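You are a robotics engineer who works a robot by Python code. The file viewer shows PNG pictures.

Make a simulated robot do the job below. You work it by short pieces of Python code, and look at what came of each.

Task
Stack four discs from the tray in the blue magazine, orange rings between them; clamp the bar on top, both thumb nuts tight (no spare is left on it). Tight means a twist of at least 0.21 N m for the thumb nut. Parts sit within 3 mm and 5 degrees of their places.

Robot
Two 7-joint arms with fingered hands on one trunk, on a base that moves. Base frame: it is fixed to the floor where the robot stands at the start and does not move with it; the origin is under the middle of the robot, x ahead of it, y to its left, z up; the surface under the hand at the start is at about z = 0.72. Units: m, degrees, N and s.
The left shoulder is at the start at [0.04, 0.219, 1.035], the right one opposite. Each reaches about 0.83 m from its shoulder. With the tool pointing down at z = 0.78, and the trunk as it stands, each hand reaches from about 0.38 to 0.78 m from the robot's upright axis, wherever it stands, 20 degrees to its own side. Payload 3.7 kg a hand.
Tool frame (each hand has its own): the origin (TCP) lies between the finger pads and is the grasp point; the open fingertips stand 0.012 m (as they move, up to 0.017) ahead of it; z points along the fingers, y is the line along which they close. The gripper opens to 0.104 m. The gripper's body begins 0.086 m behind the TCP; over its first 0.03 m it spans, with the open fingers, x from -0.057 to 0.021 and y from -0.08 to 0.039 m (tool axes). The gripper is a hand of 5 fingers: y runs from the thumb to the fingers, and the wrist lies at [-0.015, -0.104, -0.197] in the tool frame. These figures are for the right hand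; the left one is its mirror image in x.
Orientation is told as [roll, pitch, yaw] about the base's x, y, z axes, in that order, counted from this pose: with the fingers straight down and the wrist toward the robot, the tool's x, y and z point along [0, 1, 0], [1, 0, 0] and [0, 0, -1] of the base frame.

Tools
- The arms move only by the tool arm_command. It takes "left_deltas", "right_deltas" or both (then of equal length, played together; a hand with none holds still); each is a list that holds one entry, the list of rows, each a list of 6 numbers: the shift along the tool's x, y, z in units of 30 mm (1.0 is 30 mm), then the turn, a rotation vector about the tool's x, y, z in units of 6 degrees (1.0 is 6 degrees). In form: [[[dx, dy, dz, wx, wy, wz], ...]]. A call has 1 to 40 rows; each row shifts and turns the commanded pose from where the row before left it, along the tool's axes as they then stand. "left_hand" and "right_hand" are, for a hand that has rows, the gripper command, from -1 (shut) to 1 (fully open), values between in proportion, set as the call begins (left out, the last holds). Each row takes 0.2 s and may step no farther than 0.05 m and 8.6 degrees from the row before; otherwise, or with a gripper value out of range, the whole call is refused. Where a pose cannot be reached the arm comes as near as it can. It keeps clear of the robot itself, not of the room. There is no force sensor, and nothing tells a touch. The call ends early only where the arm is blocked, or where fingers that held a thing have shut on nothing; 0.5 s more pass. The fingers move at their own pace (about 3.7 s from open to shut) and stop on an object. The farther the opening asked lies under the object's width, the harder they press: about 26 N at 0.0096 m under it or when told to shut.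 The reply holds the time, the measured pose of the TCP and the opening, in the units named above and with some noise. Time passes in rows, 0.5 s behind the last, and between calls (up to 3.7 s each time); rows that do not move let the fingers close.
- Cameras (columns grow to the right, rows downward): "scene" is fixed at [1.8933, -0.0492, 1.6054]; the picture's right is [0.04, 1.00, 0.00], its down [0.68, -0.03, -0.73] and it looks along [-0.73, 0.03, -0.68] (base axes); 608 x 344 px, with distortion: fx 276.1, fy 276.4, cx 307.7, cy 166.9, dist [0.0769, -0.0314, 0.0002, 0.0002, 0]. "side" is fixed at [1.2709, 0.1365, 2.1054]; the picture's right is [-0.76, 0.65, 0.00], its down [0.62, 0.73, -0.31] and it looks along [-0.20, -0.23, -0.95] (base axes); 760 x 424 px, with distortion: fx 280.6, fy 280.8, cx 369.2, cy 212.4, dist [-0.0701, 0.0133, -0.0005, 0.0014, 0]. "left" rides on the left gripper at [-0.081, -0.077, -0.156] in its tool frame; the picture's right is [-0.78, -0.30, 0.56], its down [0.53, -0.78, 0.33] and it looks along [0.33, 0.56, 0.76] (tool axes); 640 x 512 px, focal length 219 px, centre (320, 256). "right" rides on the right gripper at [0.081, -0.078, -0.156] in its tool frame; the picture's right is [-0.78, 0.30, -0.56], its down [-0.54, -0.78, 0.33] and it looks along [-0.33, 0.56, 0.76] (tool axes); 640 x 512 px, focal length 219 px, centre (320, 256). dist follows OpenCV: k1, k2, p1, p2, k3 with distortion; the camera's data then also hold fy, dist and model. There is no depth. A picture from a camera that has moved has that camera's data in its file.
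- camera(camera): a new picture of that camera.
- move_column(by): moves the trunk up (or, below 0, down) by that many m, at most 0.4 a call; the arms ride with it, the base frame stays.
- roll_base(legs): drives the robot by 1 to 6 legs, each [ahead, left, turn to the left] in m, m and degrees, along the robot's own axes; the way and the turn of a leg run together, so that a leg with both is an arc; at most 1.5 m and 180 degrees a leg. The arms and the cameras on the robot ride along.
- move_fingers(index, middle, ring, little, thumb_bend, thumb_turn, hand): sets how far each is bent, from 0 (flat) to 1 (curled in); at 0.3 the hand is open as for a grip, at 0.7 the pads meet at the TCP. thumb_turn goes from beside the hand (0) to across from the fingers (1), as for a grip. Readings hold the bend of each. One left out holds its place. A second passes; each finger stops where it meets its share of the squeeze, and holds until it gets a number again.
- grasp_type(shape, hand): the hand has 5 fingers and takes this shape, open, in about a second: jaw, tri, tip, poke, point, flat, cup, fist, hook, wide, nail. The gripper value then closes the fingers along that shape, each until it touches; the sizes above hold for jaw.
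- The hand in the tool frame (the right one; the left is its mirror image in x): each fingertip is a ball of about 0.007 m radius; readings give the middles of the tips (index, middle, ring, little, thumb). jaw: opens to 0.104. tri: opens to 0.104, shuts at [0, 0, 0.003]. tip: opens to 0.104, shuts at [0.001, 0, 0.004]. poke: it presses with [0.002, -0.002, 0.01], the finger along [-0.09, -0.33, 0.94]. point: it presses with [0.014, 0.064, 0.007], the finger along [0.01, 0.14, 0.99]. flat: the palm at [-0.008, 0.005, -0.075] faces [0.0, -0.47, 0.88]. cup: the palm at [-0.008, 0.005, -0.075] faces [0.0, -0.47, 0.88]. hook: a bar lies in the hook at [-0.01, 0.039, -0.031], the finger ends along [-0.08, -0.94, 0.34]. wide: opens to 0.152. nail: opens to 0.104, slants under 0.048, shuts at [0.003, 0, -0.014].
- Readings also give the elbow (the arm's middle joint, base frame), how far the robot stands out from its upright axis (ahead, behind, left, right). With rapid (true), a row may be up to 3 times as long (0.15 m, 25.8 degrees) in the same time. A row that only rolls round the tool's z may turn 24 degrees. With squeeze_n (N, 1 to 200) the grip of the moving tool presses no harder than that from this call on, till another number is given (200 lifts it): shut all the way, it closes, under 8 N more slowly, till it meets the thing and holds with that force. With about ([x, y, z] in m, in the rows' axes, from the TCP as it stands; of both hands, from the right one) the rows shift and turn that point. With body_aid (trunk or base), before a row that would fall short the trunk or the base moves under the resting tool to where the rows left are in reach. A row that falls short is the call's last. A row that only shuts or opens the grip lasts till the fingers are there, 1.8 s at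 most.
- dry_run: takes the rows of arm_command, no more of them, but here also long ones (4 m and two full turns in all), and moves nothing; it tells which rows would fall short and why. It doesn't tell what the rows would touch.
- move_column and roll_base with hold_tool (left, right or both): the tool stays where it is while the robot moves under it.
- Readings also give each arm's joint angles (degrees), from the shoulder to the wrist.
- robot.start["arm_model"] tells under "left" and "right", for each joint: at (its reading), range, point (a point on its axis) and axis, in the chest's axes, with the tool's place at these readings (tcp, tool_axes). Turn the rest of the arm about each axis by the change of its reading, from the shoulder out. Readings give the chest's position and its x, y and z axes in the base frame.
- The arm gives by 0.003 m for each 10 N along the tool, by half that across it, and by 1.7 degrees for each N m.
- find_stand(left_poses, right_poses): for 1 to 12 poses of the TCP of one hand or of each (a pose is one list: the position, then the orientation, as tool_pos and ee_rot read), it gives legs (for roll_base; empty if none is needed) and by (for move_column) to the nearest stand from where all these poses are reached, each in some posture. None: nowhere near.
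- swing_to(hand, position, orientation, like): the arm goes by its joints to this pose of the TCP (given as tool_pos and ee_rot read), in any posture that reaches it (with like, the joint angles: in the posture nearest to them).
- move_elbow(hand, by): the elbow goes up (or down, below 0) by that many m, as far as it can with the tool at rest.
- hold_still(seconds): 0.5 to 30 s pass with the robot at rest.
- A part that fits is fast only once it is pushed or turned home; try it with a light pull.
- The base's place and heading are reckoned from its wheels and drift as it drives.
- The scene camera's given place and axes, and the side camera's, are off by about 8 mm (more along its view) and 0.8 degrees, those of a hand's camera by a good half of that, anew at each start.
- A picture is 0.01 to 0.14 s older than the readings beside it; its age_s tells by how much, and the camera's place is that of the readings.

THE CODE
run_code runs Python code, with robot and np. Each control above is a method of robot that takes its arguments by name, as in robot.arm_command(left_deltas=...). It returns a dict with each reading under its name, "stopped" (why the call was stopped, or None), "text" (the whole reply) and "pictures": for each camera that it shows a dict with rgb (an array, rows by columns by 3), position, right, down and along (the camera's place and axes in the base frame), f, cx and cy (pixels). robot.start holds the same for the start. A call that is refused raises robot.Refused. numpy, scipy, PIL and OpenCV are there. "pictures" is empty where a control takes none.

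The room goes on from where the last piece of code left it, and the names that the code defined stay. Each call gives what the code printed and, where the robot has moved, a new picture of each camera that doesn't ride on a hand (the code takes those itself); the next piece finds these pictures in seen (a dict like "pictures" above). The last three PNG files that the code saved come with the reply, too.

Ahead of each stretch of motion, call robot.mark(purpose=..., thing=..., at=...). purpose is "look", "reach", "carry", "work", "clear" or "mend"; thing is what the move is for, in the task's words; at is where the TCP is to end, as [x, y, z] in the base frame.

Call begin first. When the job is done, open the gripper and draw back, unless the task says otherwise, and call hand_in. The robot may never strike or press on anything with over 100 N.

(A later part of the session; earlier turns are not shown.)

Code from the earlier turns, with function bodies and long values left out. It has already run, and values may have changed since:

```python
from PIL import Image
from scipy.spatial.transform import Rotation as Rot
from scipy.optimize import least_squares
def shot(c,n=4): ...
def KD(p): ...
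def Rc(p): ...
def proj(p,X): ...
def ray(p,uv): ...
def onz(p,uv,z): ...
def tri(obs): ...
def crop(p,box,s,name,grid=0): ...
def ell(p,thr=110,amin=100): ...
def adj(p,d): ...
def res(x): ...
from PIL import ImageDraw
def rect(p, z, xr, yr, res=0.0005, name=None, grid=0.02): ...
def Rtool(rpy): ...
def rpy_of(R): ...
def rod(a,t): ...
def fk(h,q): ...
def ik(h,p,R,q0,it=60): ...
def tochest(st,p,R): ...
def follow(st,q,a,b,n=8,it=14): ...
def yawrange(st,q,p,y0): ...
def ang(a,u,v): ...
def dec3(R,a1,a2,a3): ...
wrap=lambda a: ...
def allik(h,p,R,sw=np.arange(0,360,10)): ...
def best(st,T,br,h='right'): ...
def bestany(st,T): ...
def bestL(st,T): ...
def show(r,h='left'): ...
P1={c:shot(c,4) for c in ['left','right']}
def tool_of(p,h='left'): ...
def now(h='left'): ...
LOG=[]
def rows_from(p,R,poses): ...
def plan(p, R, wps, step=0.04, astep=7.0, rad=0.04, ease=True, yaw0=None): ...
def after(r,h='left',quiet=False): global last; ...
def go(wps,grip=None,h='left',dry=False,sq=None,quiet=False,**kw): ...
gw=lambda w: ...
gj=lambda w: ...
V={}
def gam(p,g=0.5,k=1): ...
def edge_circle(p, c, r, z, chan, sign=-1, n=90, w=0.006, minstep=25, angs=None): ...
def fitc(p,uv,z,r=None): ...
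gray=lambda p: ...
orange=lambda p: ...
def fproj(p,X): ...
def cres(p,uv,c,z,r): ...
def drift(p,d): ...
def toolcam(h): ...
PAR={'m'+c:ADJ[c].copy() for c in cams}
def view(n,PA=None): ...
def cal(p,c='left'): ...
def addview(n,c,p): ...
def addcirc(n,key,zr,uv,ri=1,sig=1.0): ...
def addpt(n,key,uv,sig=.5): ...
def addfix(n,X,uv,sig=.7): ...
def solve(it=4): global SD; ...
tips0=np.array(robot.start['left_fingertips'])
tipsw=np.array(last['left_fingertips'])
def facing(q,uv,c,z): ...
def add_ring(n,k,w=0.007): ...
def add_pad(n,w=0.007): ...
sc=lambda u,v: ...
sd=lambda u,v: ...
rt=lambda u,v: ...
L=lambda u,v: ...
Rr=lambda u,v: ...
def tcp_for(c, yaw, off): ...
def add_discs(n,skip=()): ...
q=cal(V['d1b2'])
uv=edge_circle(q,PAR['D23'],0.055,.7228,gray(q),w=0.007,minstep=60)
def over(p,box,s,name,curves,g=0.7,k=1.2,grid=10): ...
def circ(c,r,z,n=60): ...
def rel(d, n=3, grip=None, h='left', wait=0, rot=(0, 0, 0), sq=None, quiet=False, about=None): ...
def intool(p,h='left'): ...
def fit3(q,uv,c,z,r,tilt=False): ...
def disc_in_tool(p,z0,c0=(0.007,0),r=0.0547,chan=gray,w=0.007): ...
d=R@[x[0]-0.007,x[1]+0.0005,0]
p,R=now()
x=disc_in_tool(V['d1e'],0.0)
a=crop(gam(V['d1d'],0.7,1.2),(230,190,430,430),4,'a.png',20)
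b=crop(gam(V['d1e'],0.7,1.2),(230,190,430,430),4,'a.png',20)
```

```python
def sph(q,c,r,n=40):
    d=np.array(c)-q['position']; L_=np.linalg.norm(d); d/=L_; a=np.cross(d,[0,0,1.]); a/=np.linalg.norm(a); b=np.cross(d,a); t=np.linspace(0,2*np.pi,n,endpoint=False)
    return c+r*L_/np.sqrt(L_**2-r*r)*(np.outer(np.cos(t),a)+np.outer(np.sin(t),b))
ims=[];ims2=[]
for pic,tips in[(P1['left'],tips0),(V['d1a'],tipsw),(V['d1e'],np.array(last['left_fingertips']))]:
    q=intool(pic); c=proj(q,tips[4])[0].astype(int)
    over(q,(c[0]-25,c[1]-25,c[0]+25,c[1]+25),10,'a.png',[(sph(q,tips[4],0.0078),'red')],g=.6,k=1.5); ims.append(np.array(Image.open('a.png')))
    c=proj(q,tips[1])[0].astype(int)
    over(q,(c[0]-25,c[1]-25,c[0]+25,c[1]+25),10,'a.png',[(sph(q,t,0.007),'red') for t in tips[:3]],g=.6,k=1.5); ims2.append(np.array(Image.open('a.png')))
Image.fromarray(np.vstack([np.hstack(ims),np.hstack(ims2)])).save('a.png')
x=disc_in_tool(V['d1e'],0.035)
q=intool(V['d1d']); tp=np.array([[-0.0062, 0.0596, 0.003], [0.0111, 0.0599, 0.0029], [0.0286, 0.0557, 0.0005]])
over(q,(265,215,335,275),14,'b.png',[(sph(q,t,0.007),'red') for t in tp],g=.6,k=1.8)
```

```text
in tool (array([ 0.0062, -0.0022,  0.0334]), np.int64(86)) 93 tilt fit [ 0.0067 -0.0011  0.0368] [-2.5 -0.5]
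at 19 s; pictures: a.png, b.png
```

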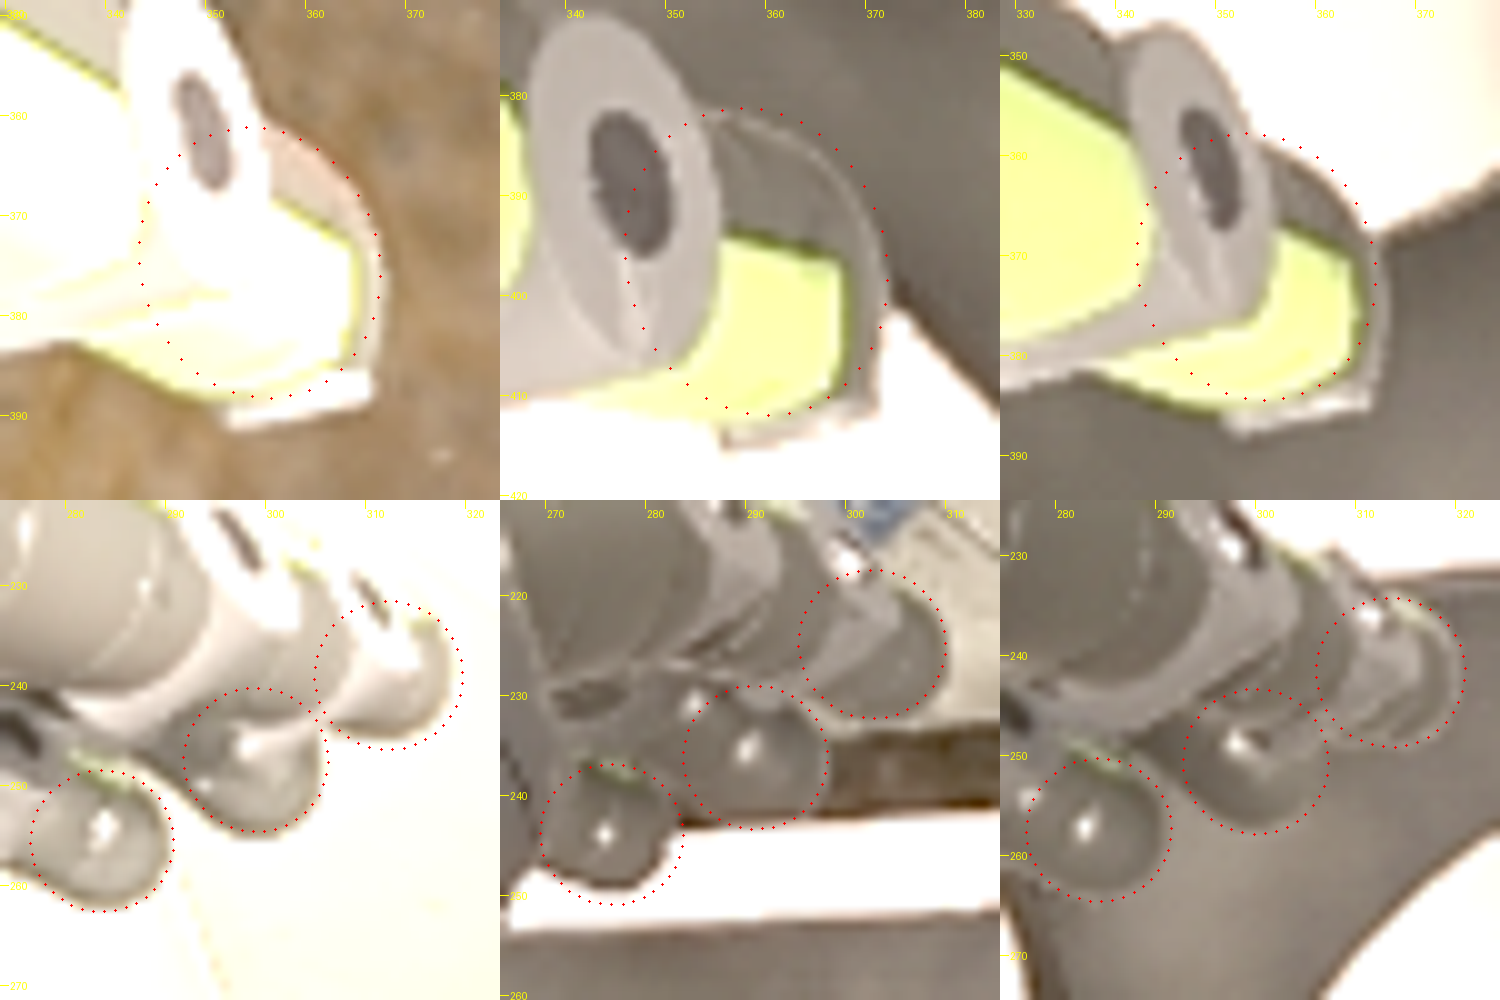

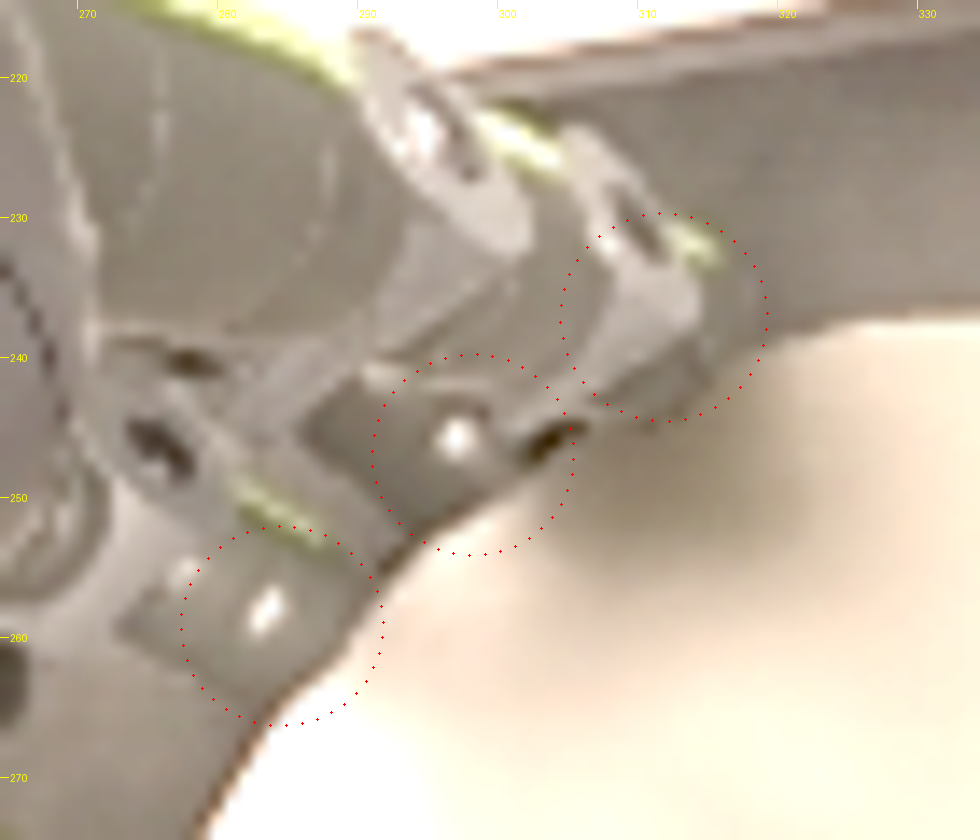

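```python
p,R=now(); d=R@[x[0]-0.0055,x[1]+0.0003,0]; d[2]=-(x[2]+0.0023)
robot.mark(purpose='mend',thing='disc',at=list(p+d))
rel(d,n=6,grip=gw(0.118))
V['d1f']=shot('left',4); x=disc_in_tool(V['d1f'],0.0)
rel([0,0,0],n=1,grip=gw(0.085),wait=1)
V['d1g']=shot('left',4); x=disc_in_tool(V['d1g'],0.0)
a=crop(gam(V['d1f'],0.7,1.2),(230,190,430,430),4,'a.png',20); b=crop(gam(V['d1g'],0.7,1.2),(230,190,430,430),4,'a.png',20)
Image.fromarray(np.hstack([np.array(a),np.array(b)])).save('a.png')
```

```text
t 20.2 stop None pos [0.9405, -0.2714, 0.7214] rot [0.0, 0.2, -67.7] w 0.1131 q [105.3, 127.3, -131.7, 98.5, 62.3, -27.1, 18.9] el [0.8381, 0.0776, 1.0585]
  cam-derived [ 0.9379 -0.2702  0.7216] [ -0.01   0.11 -67.72] bend [0.27, 0.26, 0.26, 0.25, 0.13, 0.97]
  tips [[-0.0061, 0.0629, 0.0009], [0.0114, 0.0654, -0.0001], [0.0278, 0.0657, -0.0045], [0.0423, 0.0606, -0.0213], [-0.0001, -0.0673, -0.0021]]
  !! left joints allow a turn about the tool's z of [0.0, -110.0]
in tool (array([ 0.006 , -0.0005, -0.0016]), np.int64(66)) 74 tilt fit [0.0066 0.0009 0.0016] [-2.6 -0.7]
t 21.5 stop None pos [0.939, -0.2733, 0.726] rot [-0.4, 0.2, -67.8] w 0.1016 q [104.6, 126.8, -130.9, 98.3, 64.1, -27.0, 18.1] el [0.8406, 0.0782, 1.0585]
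  cam-derived [ 0.9373 -0.2736  0.7258] [ -0.36   0.15 -67.83] bend [0.31, 0.32, 0.35, 0.38, 0.3, 0.97]
  tips [[-0.0058, 0.0553, 0.0039], [0.0107, 0.0565, 0.0041], [0.0273, 0.0543, 0.0015], [0.0432, 0.049, -0.0152], [0.0004, -0.0602, 0.0011]]
  !! left joints allow a turn about the tool's z of [0.0, -110.0]
in tool (array([ 0.0069, -0.0033,  0.0017]), np.int64(60)) 63 tilt fit [ 0.0075 -0.0019  0.0051] [-2.7 -0.5]
at 22 s; pictures: scene, side, a.png
```

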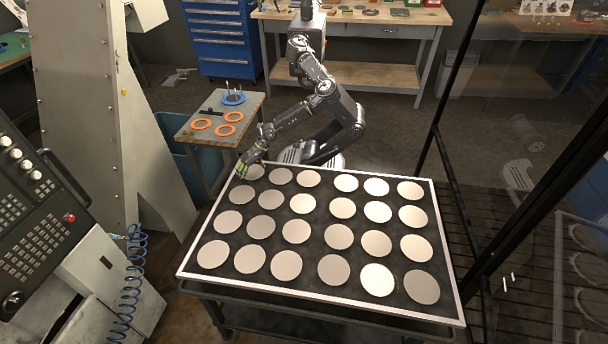

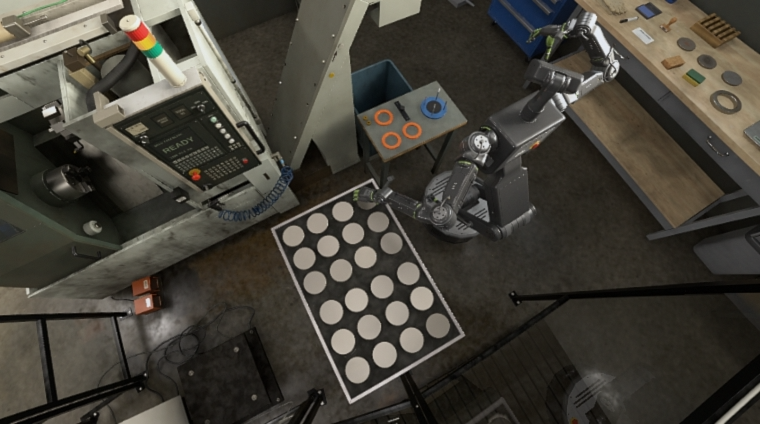

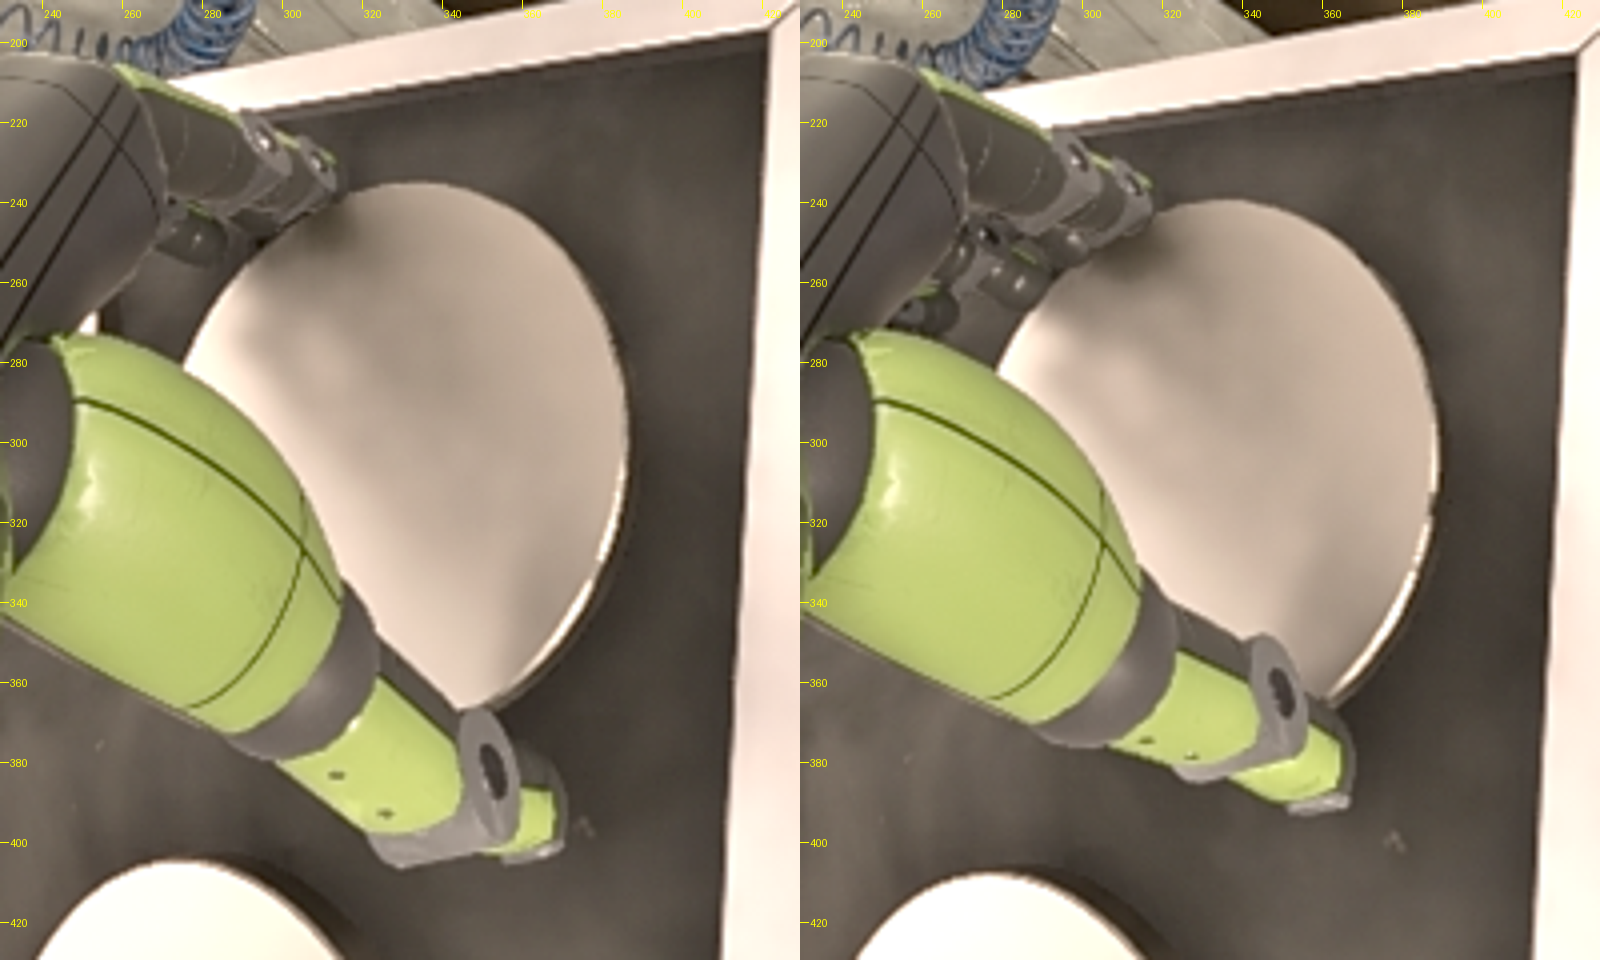

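```python
def contact_pic(pic,tips,x,name='a.png',r=0.0547,g=.7,k=1.3):
    q=intool(pic); o=[]
    for j,tt in((4,[(tips[4],.0078)]),(1,[(t,.0067) for t in tips[:3]])):
        c=proj(q,tips[j])[0].astype(int)
        over(q,(c[0]-32,c[1]-36,c[0]+32,c[1]+28),12,name,[(sph(q,t,rr_),'red') for t,rr_ in tt]+[(circ(x[:2],r,x[2],240),'cyan')],g=g,k=k); o.append(np.array(Image.open(name)))
    Image.fromarray(np.hstack(o)).save(name)
contact_pic(V['d1g'],np.array(last['left_fingertips']),x)
q=intool(V['d1g']); over(q,(265,225,400,400),6,'b.png',[(circ(x[:2],.0547,x[2],120),'cyan')],g=1,k=1)
print(q['position'])
for n,z0 in [('d1a',.097),('d1b',.022),('d1c',0),('d1e',.034)]:
    q=intool(V[n]); p,R=tool_of(V[n]); c=R.T@(np.r_[PAR['D23'],.7228]-p)
    uv=edge_circle(q,c[:2],.0547,c[2],gray(q),w=.007,minstep=45,angs=np.arange(0,360,10)); f,ok=fitc(q,uv,c[2]); X=onz(q,uv,c[2])[:,:2]-f[:2]
    print(n,c,f); print(' '.join('%d:%.1f'%(np.degrees(np.arctan2(b,a))%360,(np.hypot(a,b)-f[2])*1e3) for a,b in X))
```

```text
[-0.0717 -0.0705 -0.1465]
d1a [ 0.0015 -0.0022  0.0961] [ 0.0021 -0.0031  0.0542]
1:-0.2 11:-0.1 21:0.1 31:-0.0 41:-0.1 51:0.1 61:0.0 70:0.1 80:0.1 90:0.2 100:-0.0 110:0.1 120:-0.0 129:-0.2 139:-0.0 149:-0.1 159:0.1 169:-0.0 178:-0.2 188:-0.4 198:0.0 208:-0.2 218:0.0 228:0.2 238:0.5 249:0.8 259:0.3 269:0.1 279:-0.3 289:-0.1 299:0.0 310:-0.1 320:-0.1 330:0.0 340:0.1 350:-0.0
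d1b [0.0068 0.0027 0.0223] [0.0066 0.0037 0.0548]
39:-0.2 49:0.1 59:0.0 69:0.1 79:-0.0 89:0.1 99:0.2 110:0.2 120:0.0 130:-0.0 140:-0.2 150:-0.2 160:-0.3 170:-0.1 180:-0.3 190:-0.2 200:0.4 210:0.2 220:0.3 230:0.7 240:0.5 250:0.3 260:-0.3 270:-0.5 280:-0.9 289:-4.7
d1c [ 0.0057  0.0002 -0.0013] [0.0083 0.0001 0.0551]
31:1.7 52:-0.1 62:0.1 72:0.2 82:-0.2 92:-0.4 132:0.2 141:0.3 151:0.0 160:0.1 170:-0.1 179:-0.2 189:0.0 198:-0.5 208:-0.5 218:0.1 227:0.6 237:0.5 247:0.2 257:-0.3 267:-2.7 307:-4.4
d1e [ 0.0052 -0.0011  0.0342] [ 0.0064 -0.0017  0.0548]
41:-0.7 51:-0.1 61:-0.2 71:0.1 81:0.0 91:0.3 101:0.2 111:0.1 120:0.1 130:0.1 140:0.0 150:-0.1 159:-0.2 169:-0.1 179:-0.3 189:-0.2 198:-0.1 208:-0.0 218:0.5 228:0.6 238:0.3 248:0.3 258:-0.1 268:-0.9
at 22 s; pictures: a.png, b.png
```

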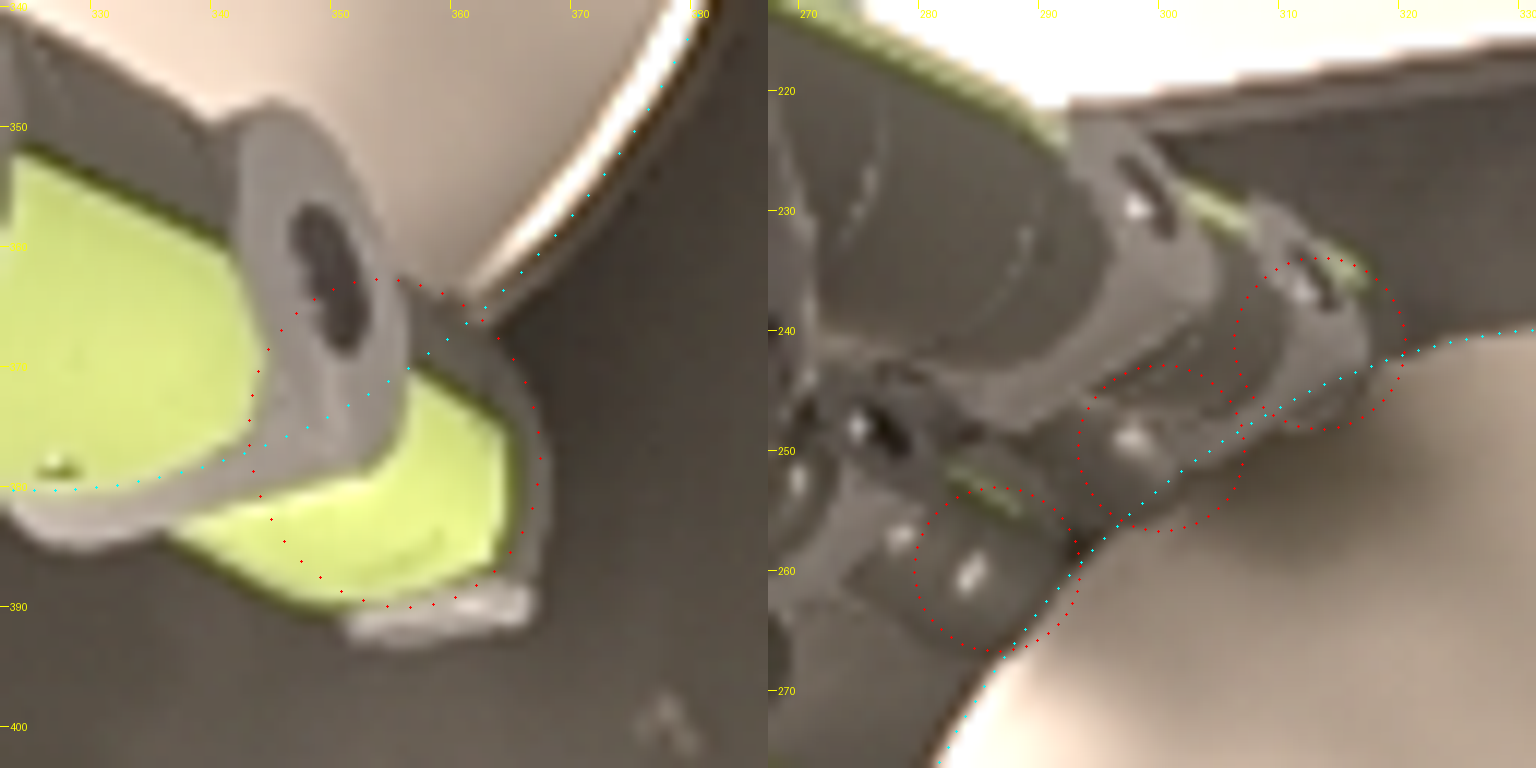

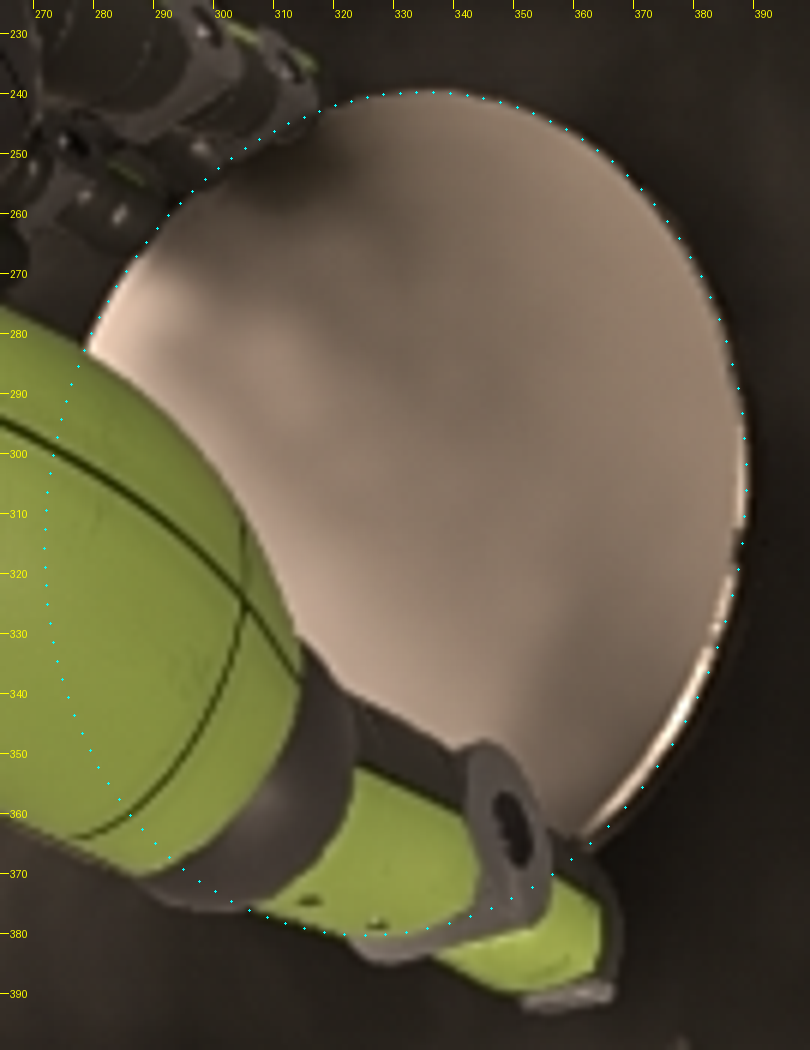

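```python
p,R=now()
robot.mark(purpose='carry',thing='disc',at=[p[0],p[1],0.742])
rel([0,0,0.02],n=8)
V['d1h']=shot('left',4); x=disc_in_tool(V['d1h'],0.002)
crop(gam(V['d1h'],0.7,1.2),(230,190,430,430),4,'a.png',20)
```

```text
t 23.6 stop None pos [0.9386, -0.2684, 0.7431] rot [-0.2, 0.5, -67.8] w 0.0859 q [101.8, 127.6, -127.0, 100.5, 65.4, -29.0, 17.8] el [0.8387, 0.0804, 1.0708]
  cam-derived [ 0.9385 -0.2693  0.7411] [ -0.2    0.59 -67.7 ] bend [0.37, 0.37, 0.37, 0.37, 0.37, 0.98]
  tips [[-0.0063, 0.0505, 0.0042], [0.0106, 0.0493, 0.0037], [0.0278, 0.0504, 0.0], [0.042, 0.0505, -0.0162], [-0.0004, -0.0507, 0.0028]]
  !! left joints allow a turn about the tool's z of [0.0, -100.0]
in tool (array([ 0.0058, -0.001 ,  0.0153]), np.int64(45)) 52 tilt fit [0.0067 0.0028 0.027 ] [-4.7 -5.2]
at 24 s; pictures: scene, side, a.png
```

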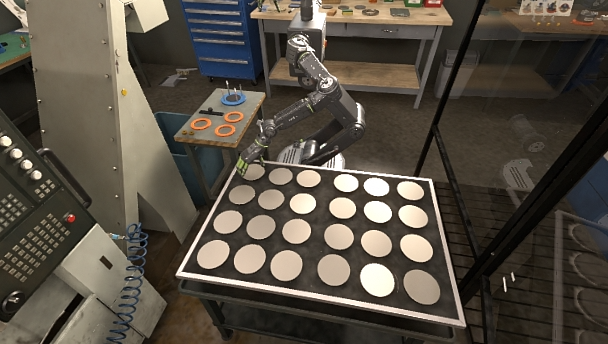

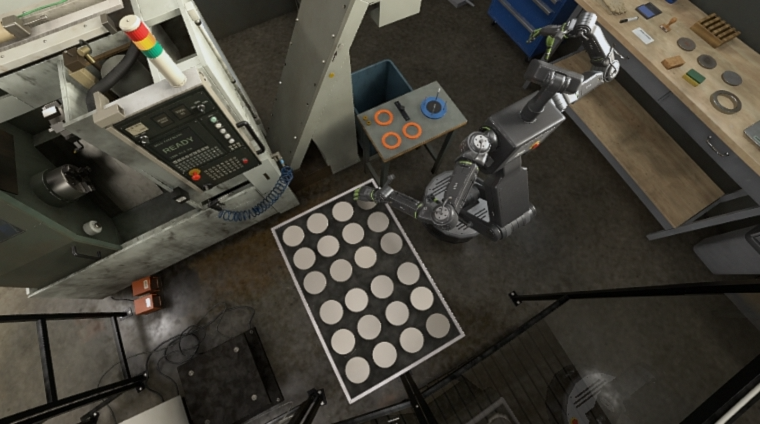

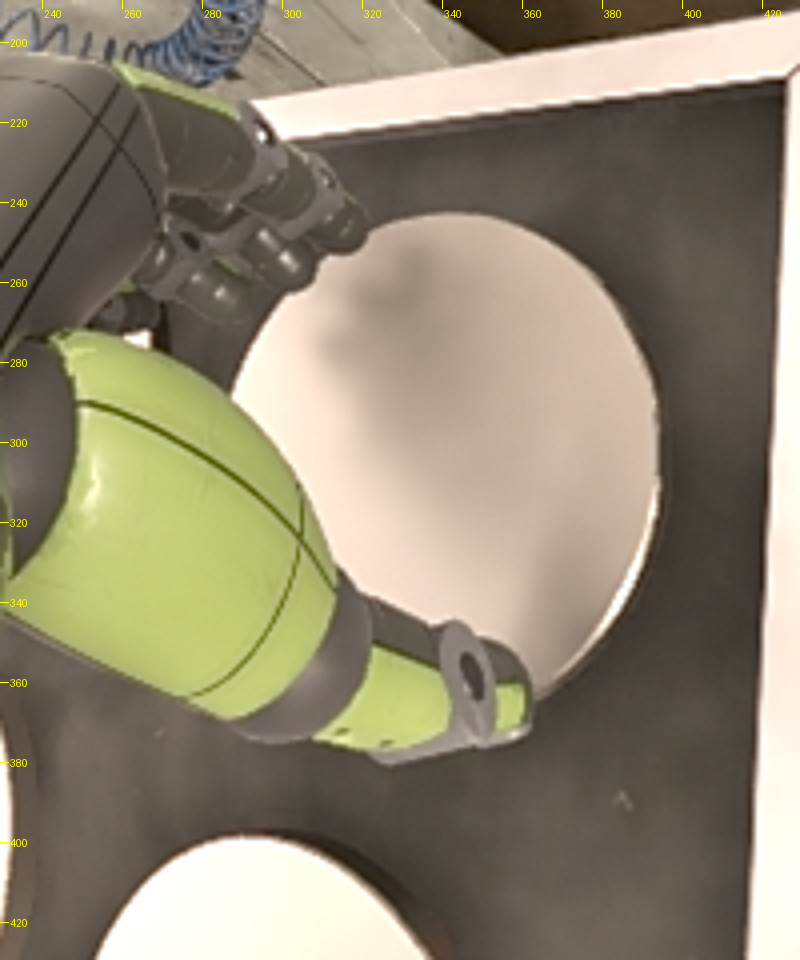

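```python
def refine(q,c,z,r=.0547):
    for w in(.008,.004):
        uv=edge_circle(q,c,r,z,gray(q),w=w,minstep=45,n=180); f,ok=fitc(q,uv,z,r); c=f[:2]
    return uv[ok],c
ref=None
for n in ['d1b','d1c','d1d','d1e','d1f','d1g','d1h']:
    q=cal(V[n]); U={i:refine(q,PAR['D%d'%i],.7228) for i in(23,21,19)}
    def f(x): return np.concatenate([cres(q,U[i][0],x[2*k:2*k+2],x[6],.0547) for k,i in enumerate(U)])
    x_=least_squares(f,np.r_[np.ravel([U[i][1] for i in U]),.7228],x_scale=.01,loss='cauchy',f_scale=.4).x
    print(n,(x_[:2]-x_[2:4])*1e3,(x_[4:6]-x_[2:4])*1e3,x_[:2],x_[6])
q=view('TL')
def onx(q,uv,x):
    d=ray(q,uv); return q['position']+d*((x-q['position'][0])/d[:,0])[:,None]
print('DIP',onx(q,[(310.4,231.2),(299.8,216),(311,233)],-0.0145)); print('PIP',onx(q,[(297.2,225.5),(286.8,209.5),(294.5,222.5)],-0.018))
print('thumb IP',onx(q,[(349.5,361.5),(348,389),(347,358)],-0.011))
ims=[np.array(crop(gam(V[n],0.7,1.3),(250,195,380,420),3,'a.png',20)) for n in['d1c','d1d','d1e','d1g','d1h']]
Image.fromarray(np.hstack(ims)).save('a.png')
S2={c:shot(c,4) for c in['scene','side']}
crop(S2['scene'],(215,110,305,200),10,'b.png',10)
crop(gam(V['d1c'],0.9,3),(100,350,400,512),5,'c.png',10)
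```

```text
d1b [ -33.2888 -131.7622] [136.8999 -35.9698] [ 0.9431 -0.2694] 0.7229797619472128
d1c [ -32.5516 -131.9483] [136.8507 -35.979 ] [ 0.9452 -0.2677] 0.7234016061058064
d1d [ -32.9726 -131.2836] [136.4803 -36.3394] [ 0.9436 -0.2665] 0.7233752794256111
d1e [ -32.973  -131.7529] [136.9953 -35.7394] [ 0.9441 -0.2677] 0.7226773572835229
d1f [ -32.8074 -131.5442] [136.403  -36.4072] [ 0.9434 -0.2676] 0.7228884648382062
d1g [ -32.9376 -131.18  ] [136.4041 -36.3434] [ 0.9426 -0.2682] 0.7234419805692147
d1h [ -32.8375 -131.1397] [136.7625 -36.0113] [ 0.9442 -0.2671] 0.7229567644117323
DIP [[-0.0145  0.051  -0.0144]
 [-0.0145  0.0639 -0.0235]
 [-0.0145  0.0487 -0.0146]]
PIP [[-0.018   0.0387 -0.041 ]
 [-0.018   0.051  -0.0481]
 [-0.018   0.0403 -0.0434]]
thumb IP [[-0.011  -0.0541 -0.0227]
 [-0.011  -0.0666 -0.0349]
 [-0.011  -0.0522 -0.0242]]
at 24 s; pictures: a.png, b.png, c.png
```

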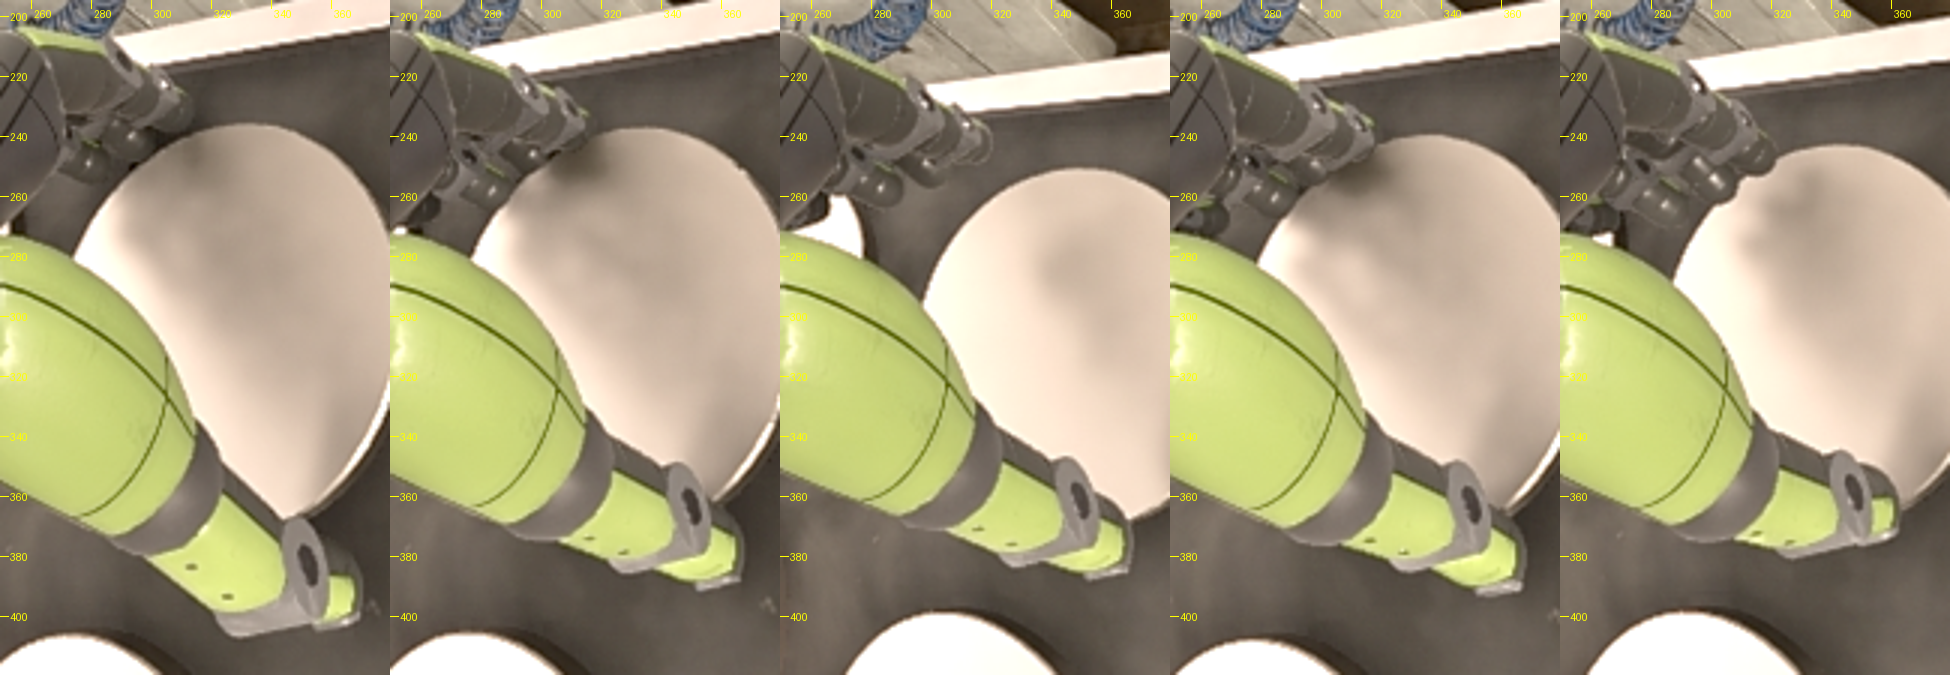

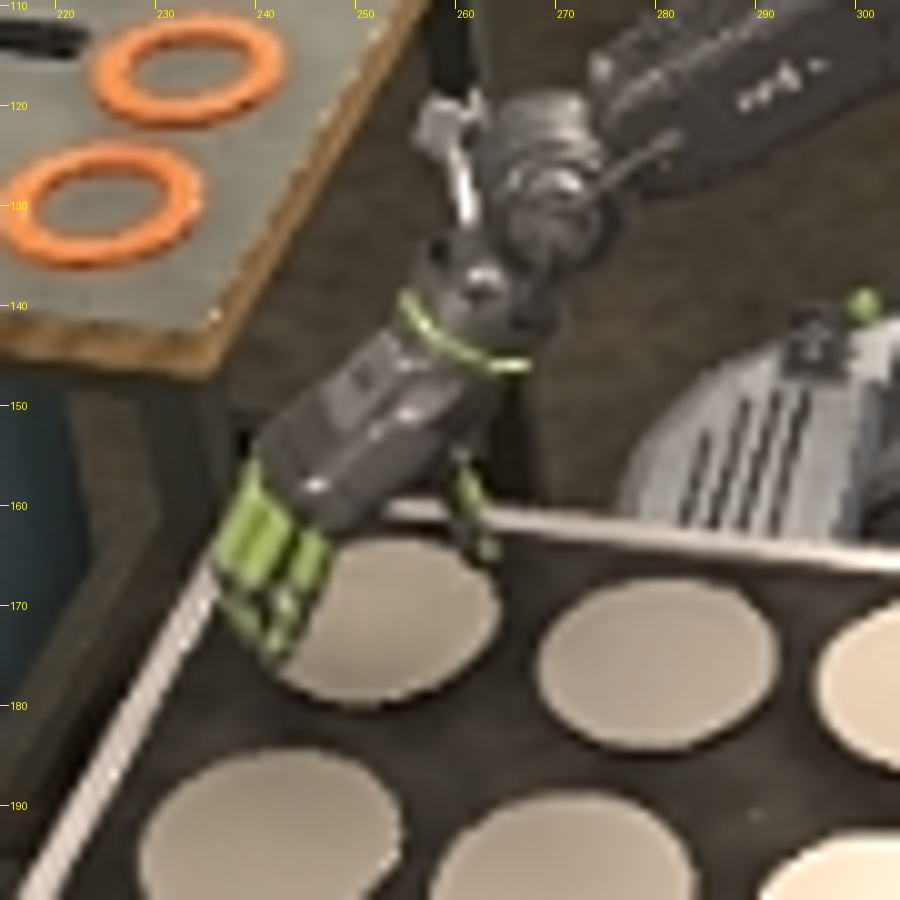

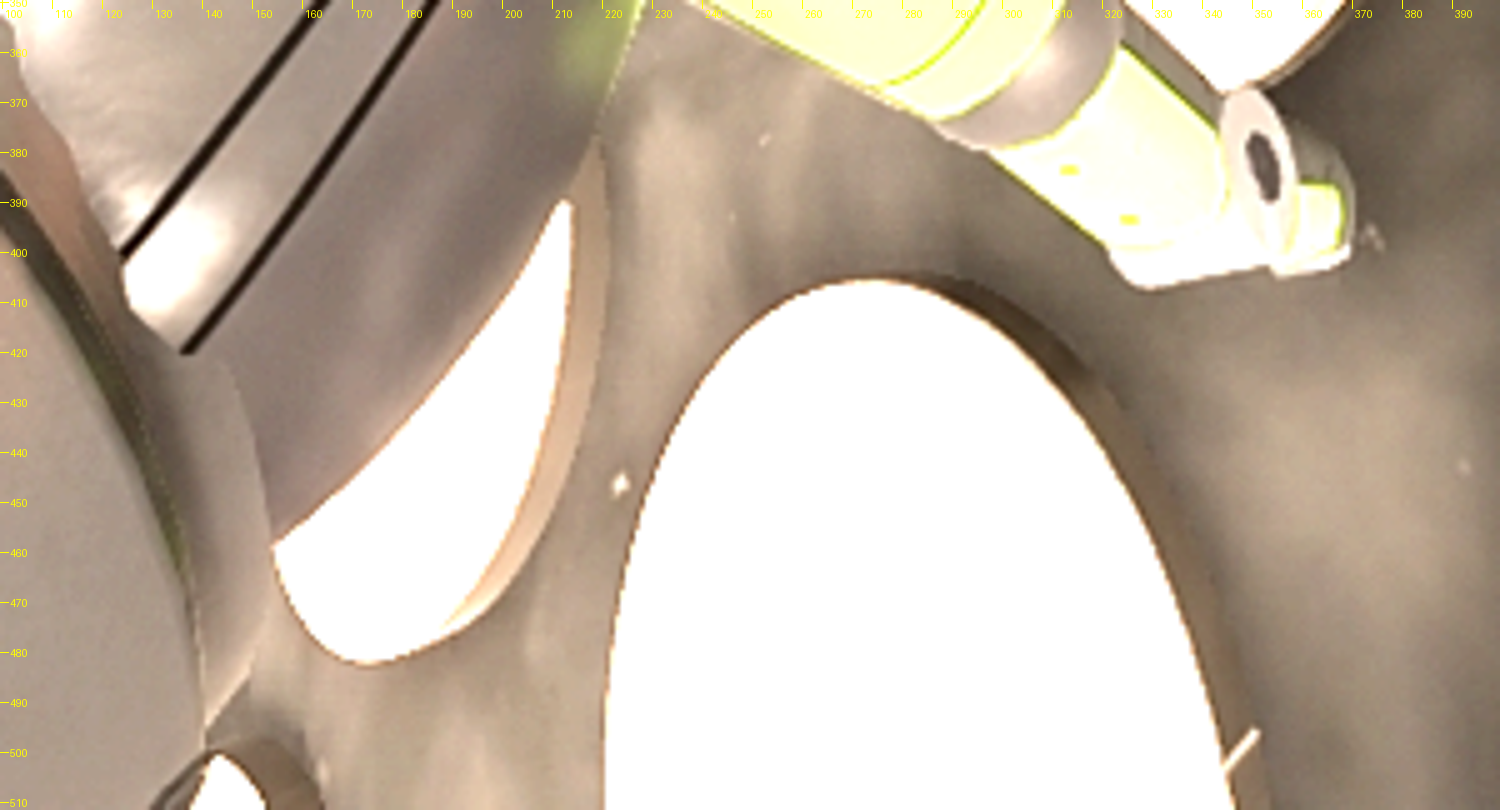

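```python
print('rim',tri([(cal(V['d1a']),(445,245.7)),(cal(V['d1c']),(418.8,197.2))]),tri([(cal(V['d1a']),(461.5,231.5)),(cal(V['d1b']),(444.8,190))]))
CMD={'left':(np.array([0.9385,-0.2695,0.7415]),Rtool([-0.1,0.43,-67.7]))}
def send(poses,grip=None,h='left',sq=None,wait=0,quiet=False,dry=False,**extra):
    rows=rows_from(*CMD[h],poses)+[[0.]*6]*wait; a={h+'_deltas':[rows]}
    if dry: print(len(rows),robot.dry_run(**a)['text']); return
    if grip is not None: a[h+'_hand']=float(grip)
    if sq is not None: a['squeeze_n']=sq
    r=robot.arm_command(**a,**extra); CMD[h]=poses[-1]; after(r,h,quiet); p,R=now(h)
    print('  rows',len(rows),'err mm',((p-CMD[h][0])*1e3).round(1),'deg(tool)',np.degrees(Rot.from_matrix(CMD[h][1].T@R).as_rotvec()).round(2),'w',r[h+'_gripper_width'])
    if r['stopped']: print(r['text']); raise RuntimeError(r['stopped'])
    return r
def go(wps,grip=None,h='left',dry=False,sq=None,quiet=False,wait=0,**kw): return send(plan(*CMD[h],wps,**kw),grip,h,sq,wait,quiet,dry)
def rel(d,n=3,grip=None,h='left',wait=0,rot=(0,0,0),sq=None,quiet=False,about=(0,0,0)):
    p,R=CMD[h]; ps=[]
    for t in np.arange(1,n+1)/n:
        R2=R@Rot.from_rotvec(np.radians(rot)*t).as_matrix(); ps.append((p+np.array(d)*t+(R-R2)@about,R2))
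    return send(ps,grip,h,sq,wait,quiet)
def RT(yaw,tx=0,ty=0): return Rtool([0,0,yaw])@Rot.from_rotvec(np.radians([tx,ty,0])).as_matrix()
def levelcam(p,h='left'):
    # the camera in a level frame (world axes) with its origin at the TCP
    q=cal(p,h); q['position']=q['position']-tool_of(p,h)[0]; return q
def disc_rel(p,c0,z0,r=.0547,chan=gray,minstep=45,tilt=True):
    q=levelcam(p); c=np.array(c0[:2]); z=z0
    for w in(.008,.004):
        uv=edge_circle(q,c,r,z,chan(q),w=w,minstep=minstep,n=144); a,n=fit3(q,uv,c,z,r); c,z=a[:2],a[2]
    R=tool_of(p)[1]; b=fit3(q,uv,c,z,r,True)[0]
    print('  centre-TCP',a,'n',n,'tool',R.T@a,'world',a+tool_of(p)[0],'tiltfit',np.degrees(b[3:]).round(1)); return a
a=disc_rel(V['d1h'],PAR['D23']-now()[0][:2],-0.018)
c=now()[0]+a; t=tcp_for(c,-62,(0.003,-0.0075))
robot.mark(purpose='mend',thing='disc',at=[t[0],t[1],0.7215])
go([[t[0],t[1],0.736,-62,-4.2,0]],grip=gw(0.131),step=0.003,astep=1.5,wait=2)
V['d1i']=shot('left',4); a=disc_rel(V['d1i'],c[:2]-now()[0][:2],-0.013)
crop(gam(V['d1i'],0.7,1.2),(230,190,430,430),4,'a.png',20)
```

```text
rim (array([ 0.857 , -0.3289,  0.7256]), [array([-0.6,  0.3]), array([ 0.9, -0.5])]) (array([ 0.8394, -0.3386,  0.7299]), [array([ 0.3, -0.1]), array([-0.4,  0.2])])
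  centre-TCP [ 0.0056  0.0023 -0.0181] n 76 tool [0.0061 0.0002 0.018 ] world [ 0.9441 -0.267   0.7231] tiltfit [-1.6 -0.1]
t 25.4 stop None pos [0.9459, -0.2759, 0.7379] rot [0.0, -4.1, -62.0] w 0.1306 q [109.7, 132.1, -130.2, 101.9, 50.9, -30.3, 28.7] el [0.825, 0.0957, 1.0375]
  cam-derived [ 0.944  -0.2761  0.7375] [  0.08  -4.09 -62.04] bend [0.22, 0.23, 0.21, 0.14, 0.0, 1.0]
  tips [[-0.0064, 0.0722, -0.0055], [0.0108, 0.0727, -0.0033], [0.0274, 0.0728, -0.009], [0.0435, 0.0686, -0.0278], [0.0003, -0.0732, -0.0056]]
  !! left joints allow a turn about the tool's z of [10.0, -100.0]
  rows 9 err mm [-1.  -1.   1.5] deg(tool) [0.11 0.07 0.04] w 0.1306
  centre-TCP [-0.0011  0.0076 -0.0138] n 90 tool [ 0.0026 -0.0082  0.0132] world [ 0.9429 -0.2685  0.7237] tiltfit [-1.8 -0.9]
at 25 s; pictures: scene, side, a.png
```

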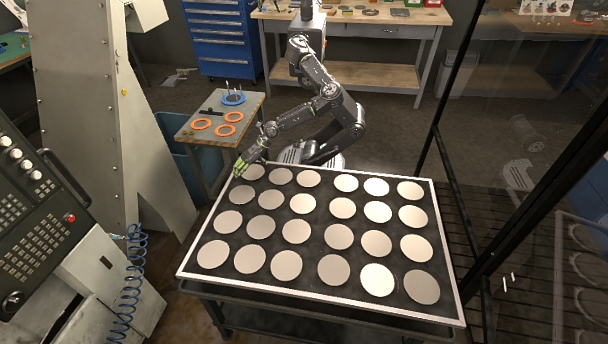

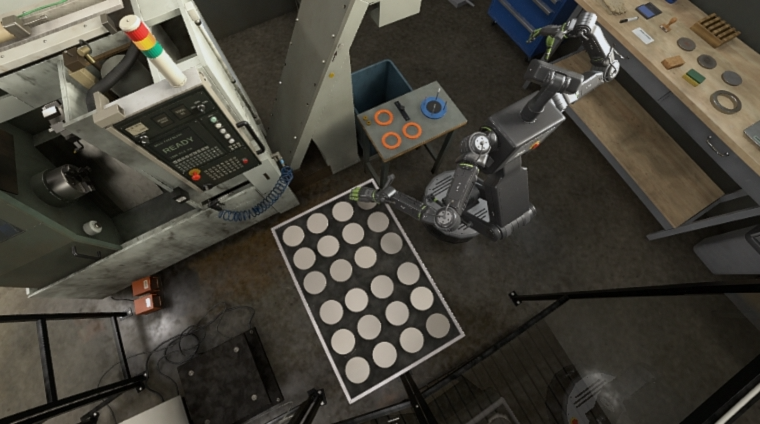

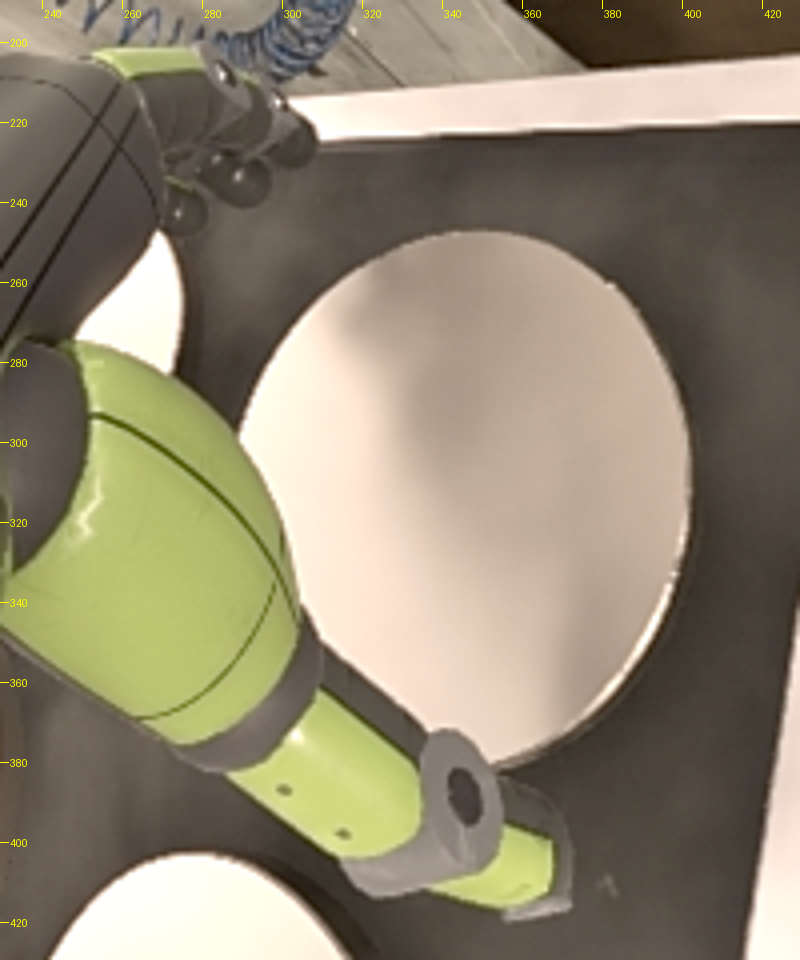

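```python
rel([0.0005,-0.0005,-0.0143],n=4,wait=0)
V['d1j']=shot('left',4); a=disc_rel(V['d1j'],a[:2],0.001)
after(robot.move_fingers(hand='left',index=0.5,middle=0.5))
V['d1k']=shot('left',4); a=disc_rel(V['d1k'],a[:2],0.001)
def pair(ns,box=(230,190,430,430),s=4,name='a.png',g=.7,k=1.2):
    Image.fromarray(np.hstack([np.array(crop(gam(V[n],g,k),box,s,name,20)) for n in ns])).save(name)
pair(['d1j','d1k'])
def shift(n):
    q=cal(V[n]); U={i:refine(q,PAR['D%d'%i],.7228) for i in(23,21,19)}
    def f(x): return np.concatenate([cres(q,U[i][0],x[2*k:2*k+2],x[6],.0547) for k,i in enumerate(U)])
    x_=least_squares(f,np.r_[np.ravel([U[i][1] for i in U]),.7228],x_scale=.01,loss='cauchy',f_scale=.4).x
    print(n,(x_[:2]-x_[2:4])*1e3,(x_[4:6]-x_[2:4])*1e3,x_[:2],x_[6])
shift('d1j');shift('d1k')
```

```text
t 26.7 stop None pos [0.9456, -0.2743, 0.7232] rot [0.0, -4.1, -62.0] w 0.1306 q [111.7, 131.9, -133.3, 100.0, 49.3, -28.7, 29.3] el [0.8265, 0.0896, 1.0341]
  cam-derived [ 0.9453 -0.2748  0.7214] [  0.    -4.16 -62.  ] bend [0.22, 0.23, 0.21, 0.14, 0.0, 1.0]
  tips [[-0.0064, 0.0722, -0.0055], [0.0108, 0.0727, -0.0033], [0.0274, 0.0728, -0.009], [0.0435, 0.0686, -0.0278], [0.0003, -0.0732, -0.0056]]
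  !! left joints allow a turn about the tool's z of [10.0, -110.0]
  rows 4 err mm [-0.2  0.8 -0.3] deg(tool) [0.04 0.   0.  ] w 0.1306
  centre-TCP [-0.0012  0.0075  0.0012] n 76 tool [ 0.0025 -0.0071 -0.0017] world [ 0.9441 -0.2672  0.7226] tiltfit [-0.8 -0.1]
t 28.0 stop None pos [0.9484, -0.2775, 0.7219] rot [0.0, -4.2, -62.1] w 0.1031 q [111.6, 131.7, -133.2, 99.8, 49.6, -28.4, 29.1] el [0.8243, 0.0937, 1.033]
  cam-derived [ 0.9467 -0.2772  0.7219] [  0.06  -4.3  -62.03] bend [0.43, 0.43, 0.21, 0.14, 0.0, 1.0]
  tips [[-0.0065, 0.0428, 0.0031], [0.0109, 0.042, 0.0021], [0.0274, 0.0728, -0.009], [0.0435, 0.0686, -0.0278], [-0.001, -0.0749, -0.007]]
  centre-TCP [-0.0062  0.0151  0.001 ] n 72 tool [ 0.0017 -0.0161 -0.0022] world [ 0.9405 -0.262   0.7229] tiltfit [-1.   0.3]
d1j [ -32.7354 -130.9751] [136.5588 -36.2808] [ 0.9441 -0.2673] 0.7225823771185919
d1k [ -36.1577 -124.6384] [136.8687 -36.0349] [ 0.9405 -0.262 ] 0.7230388386575645
at 28 s; pictures: scene, side, a.png
```

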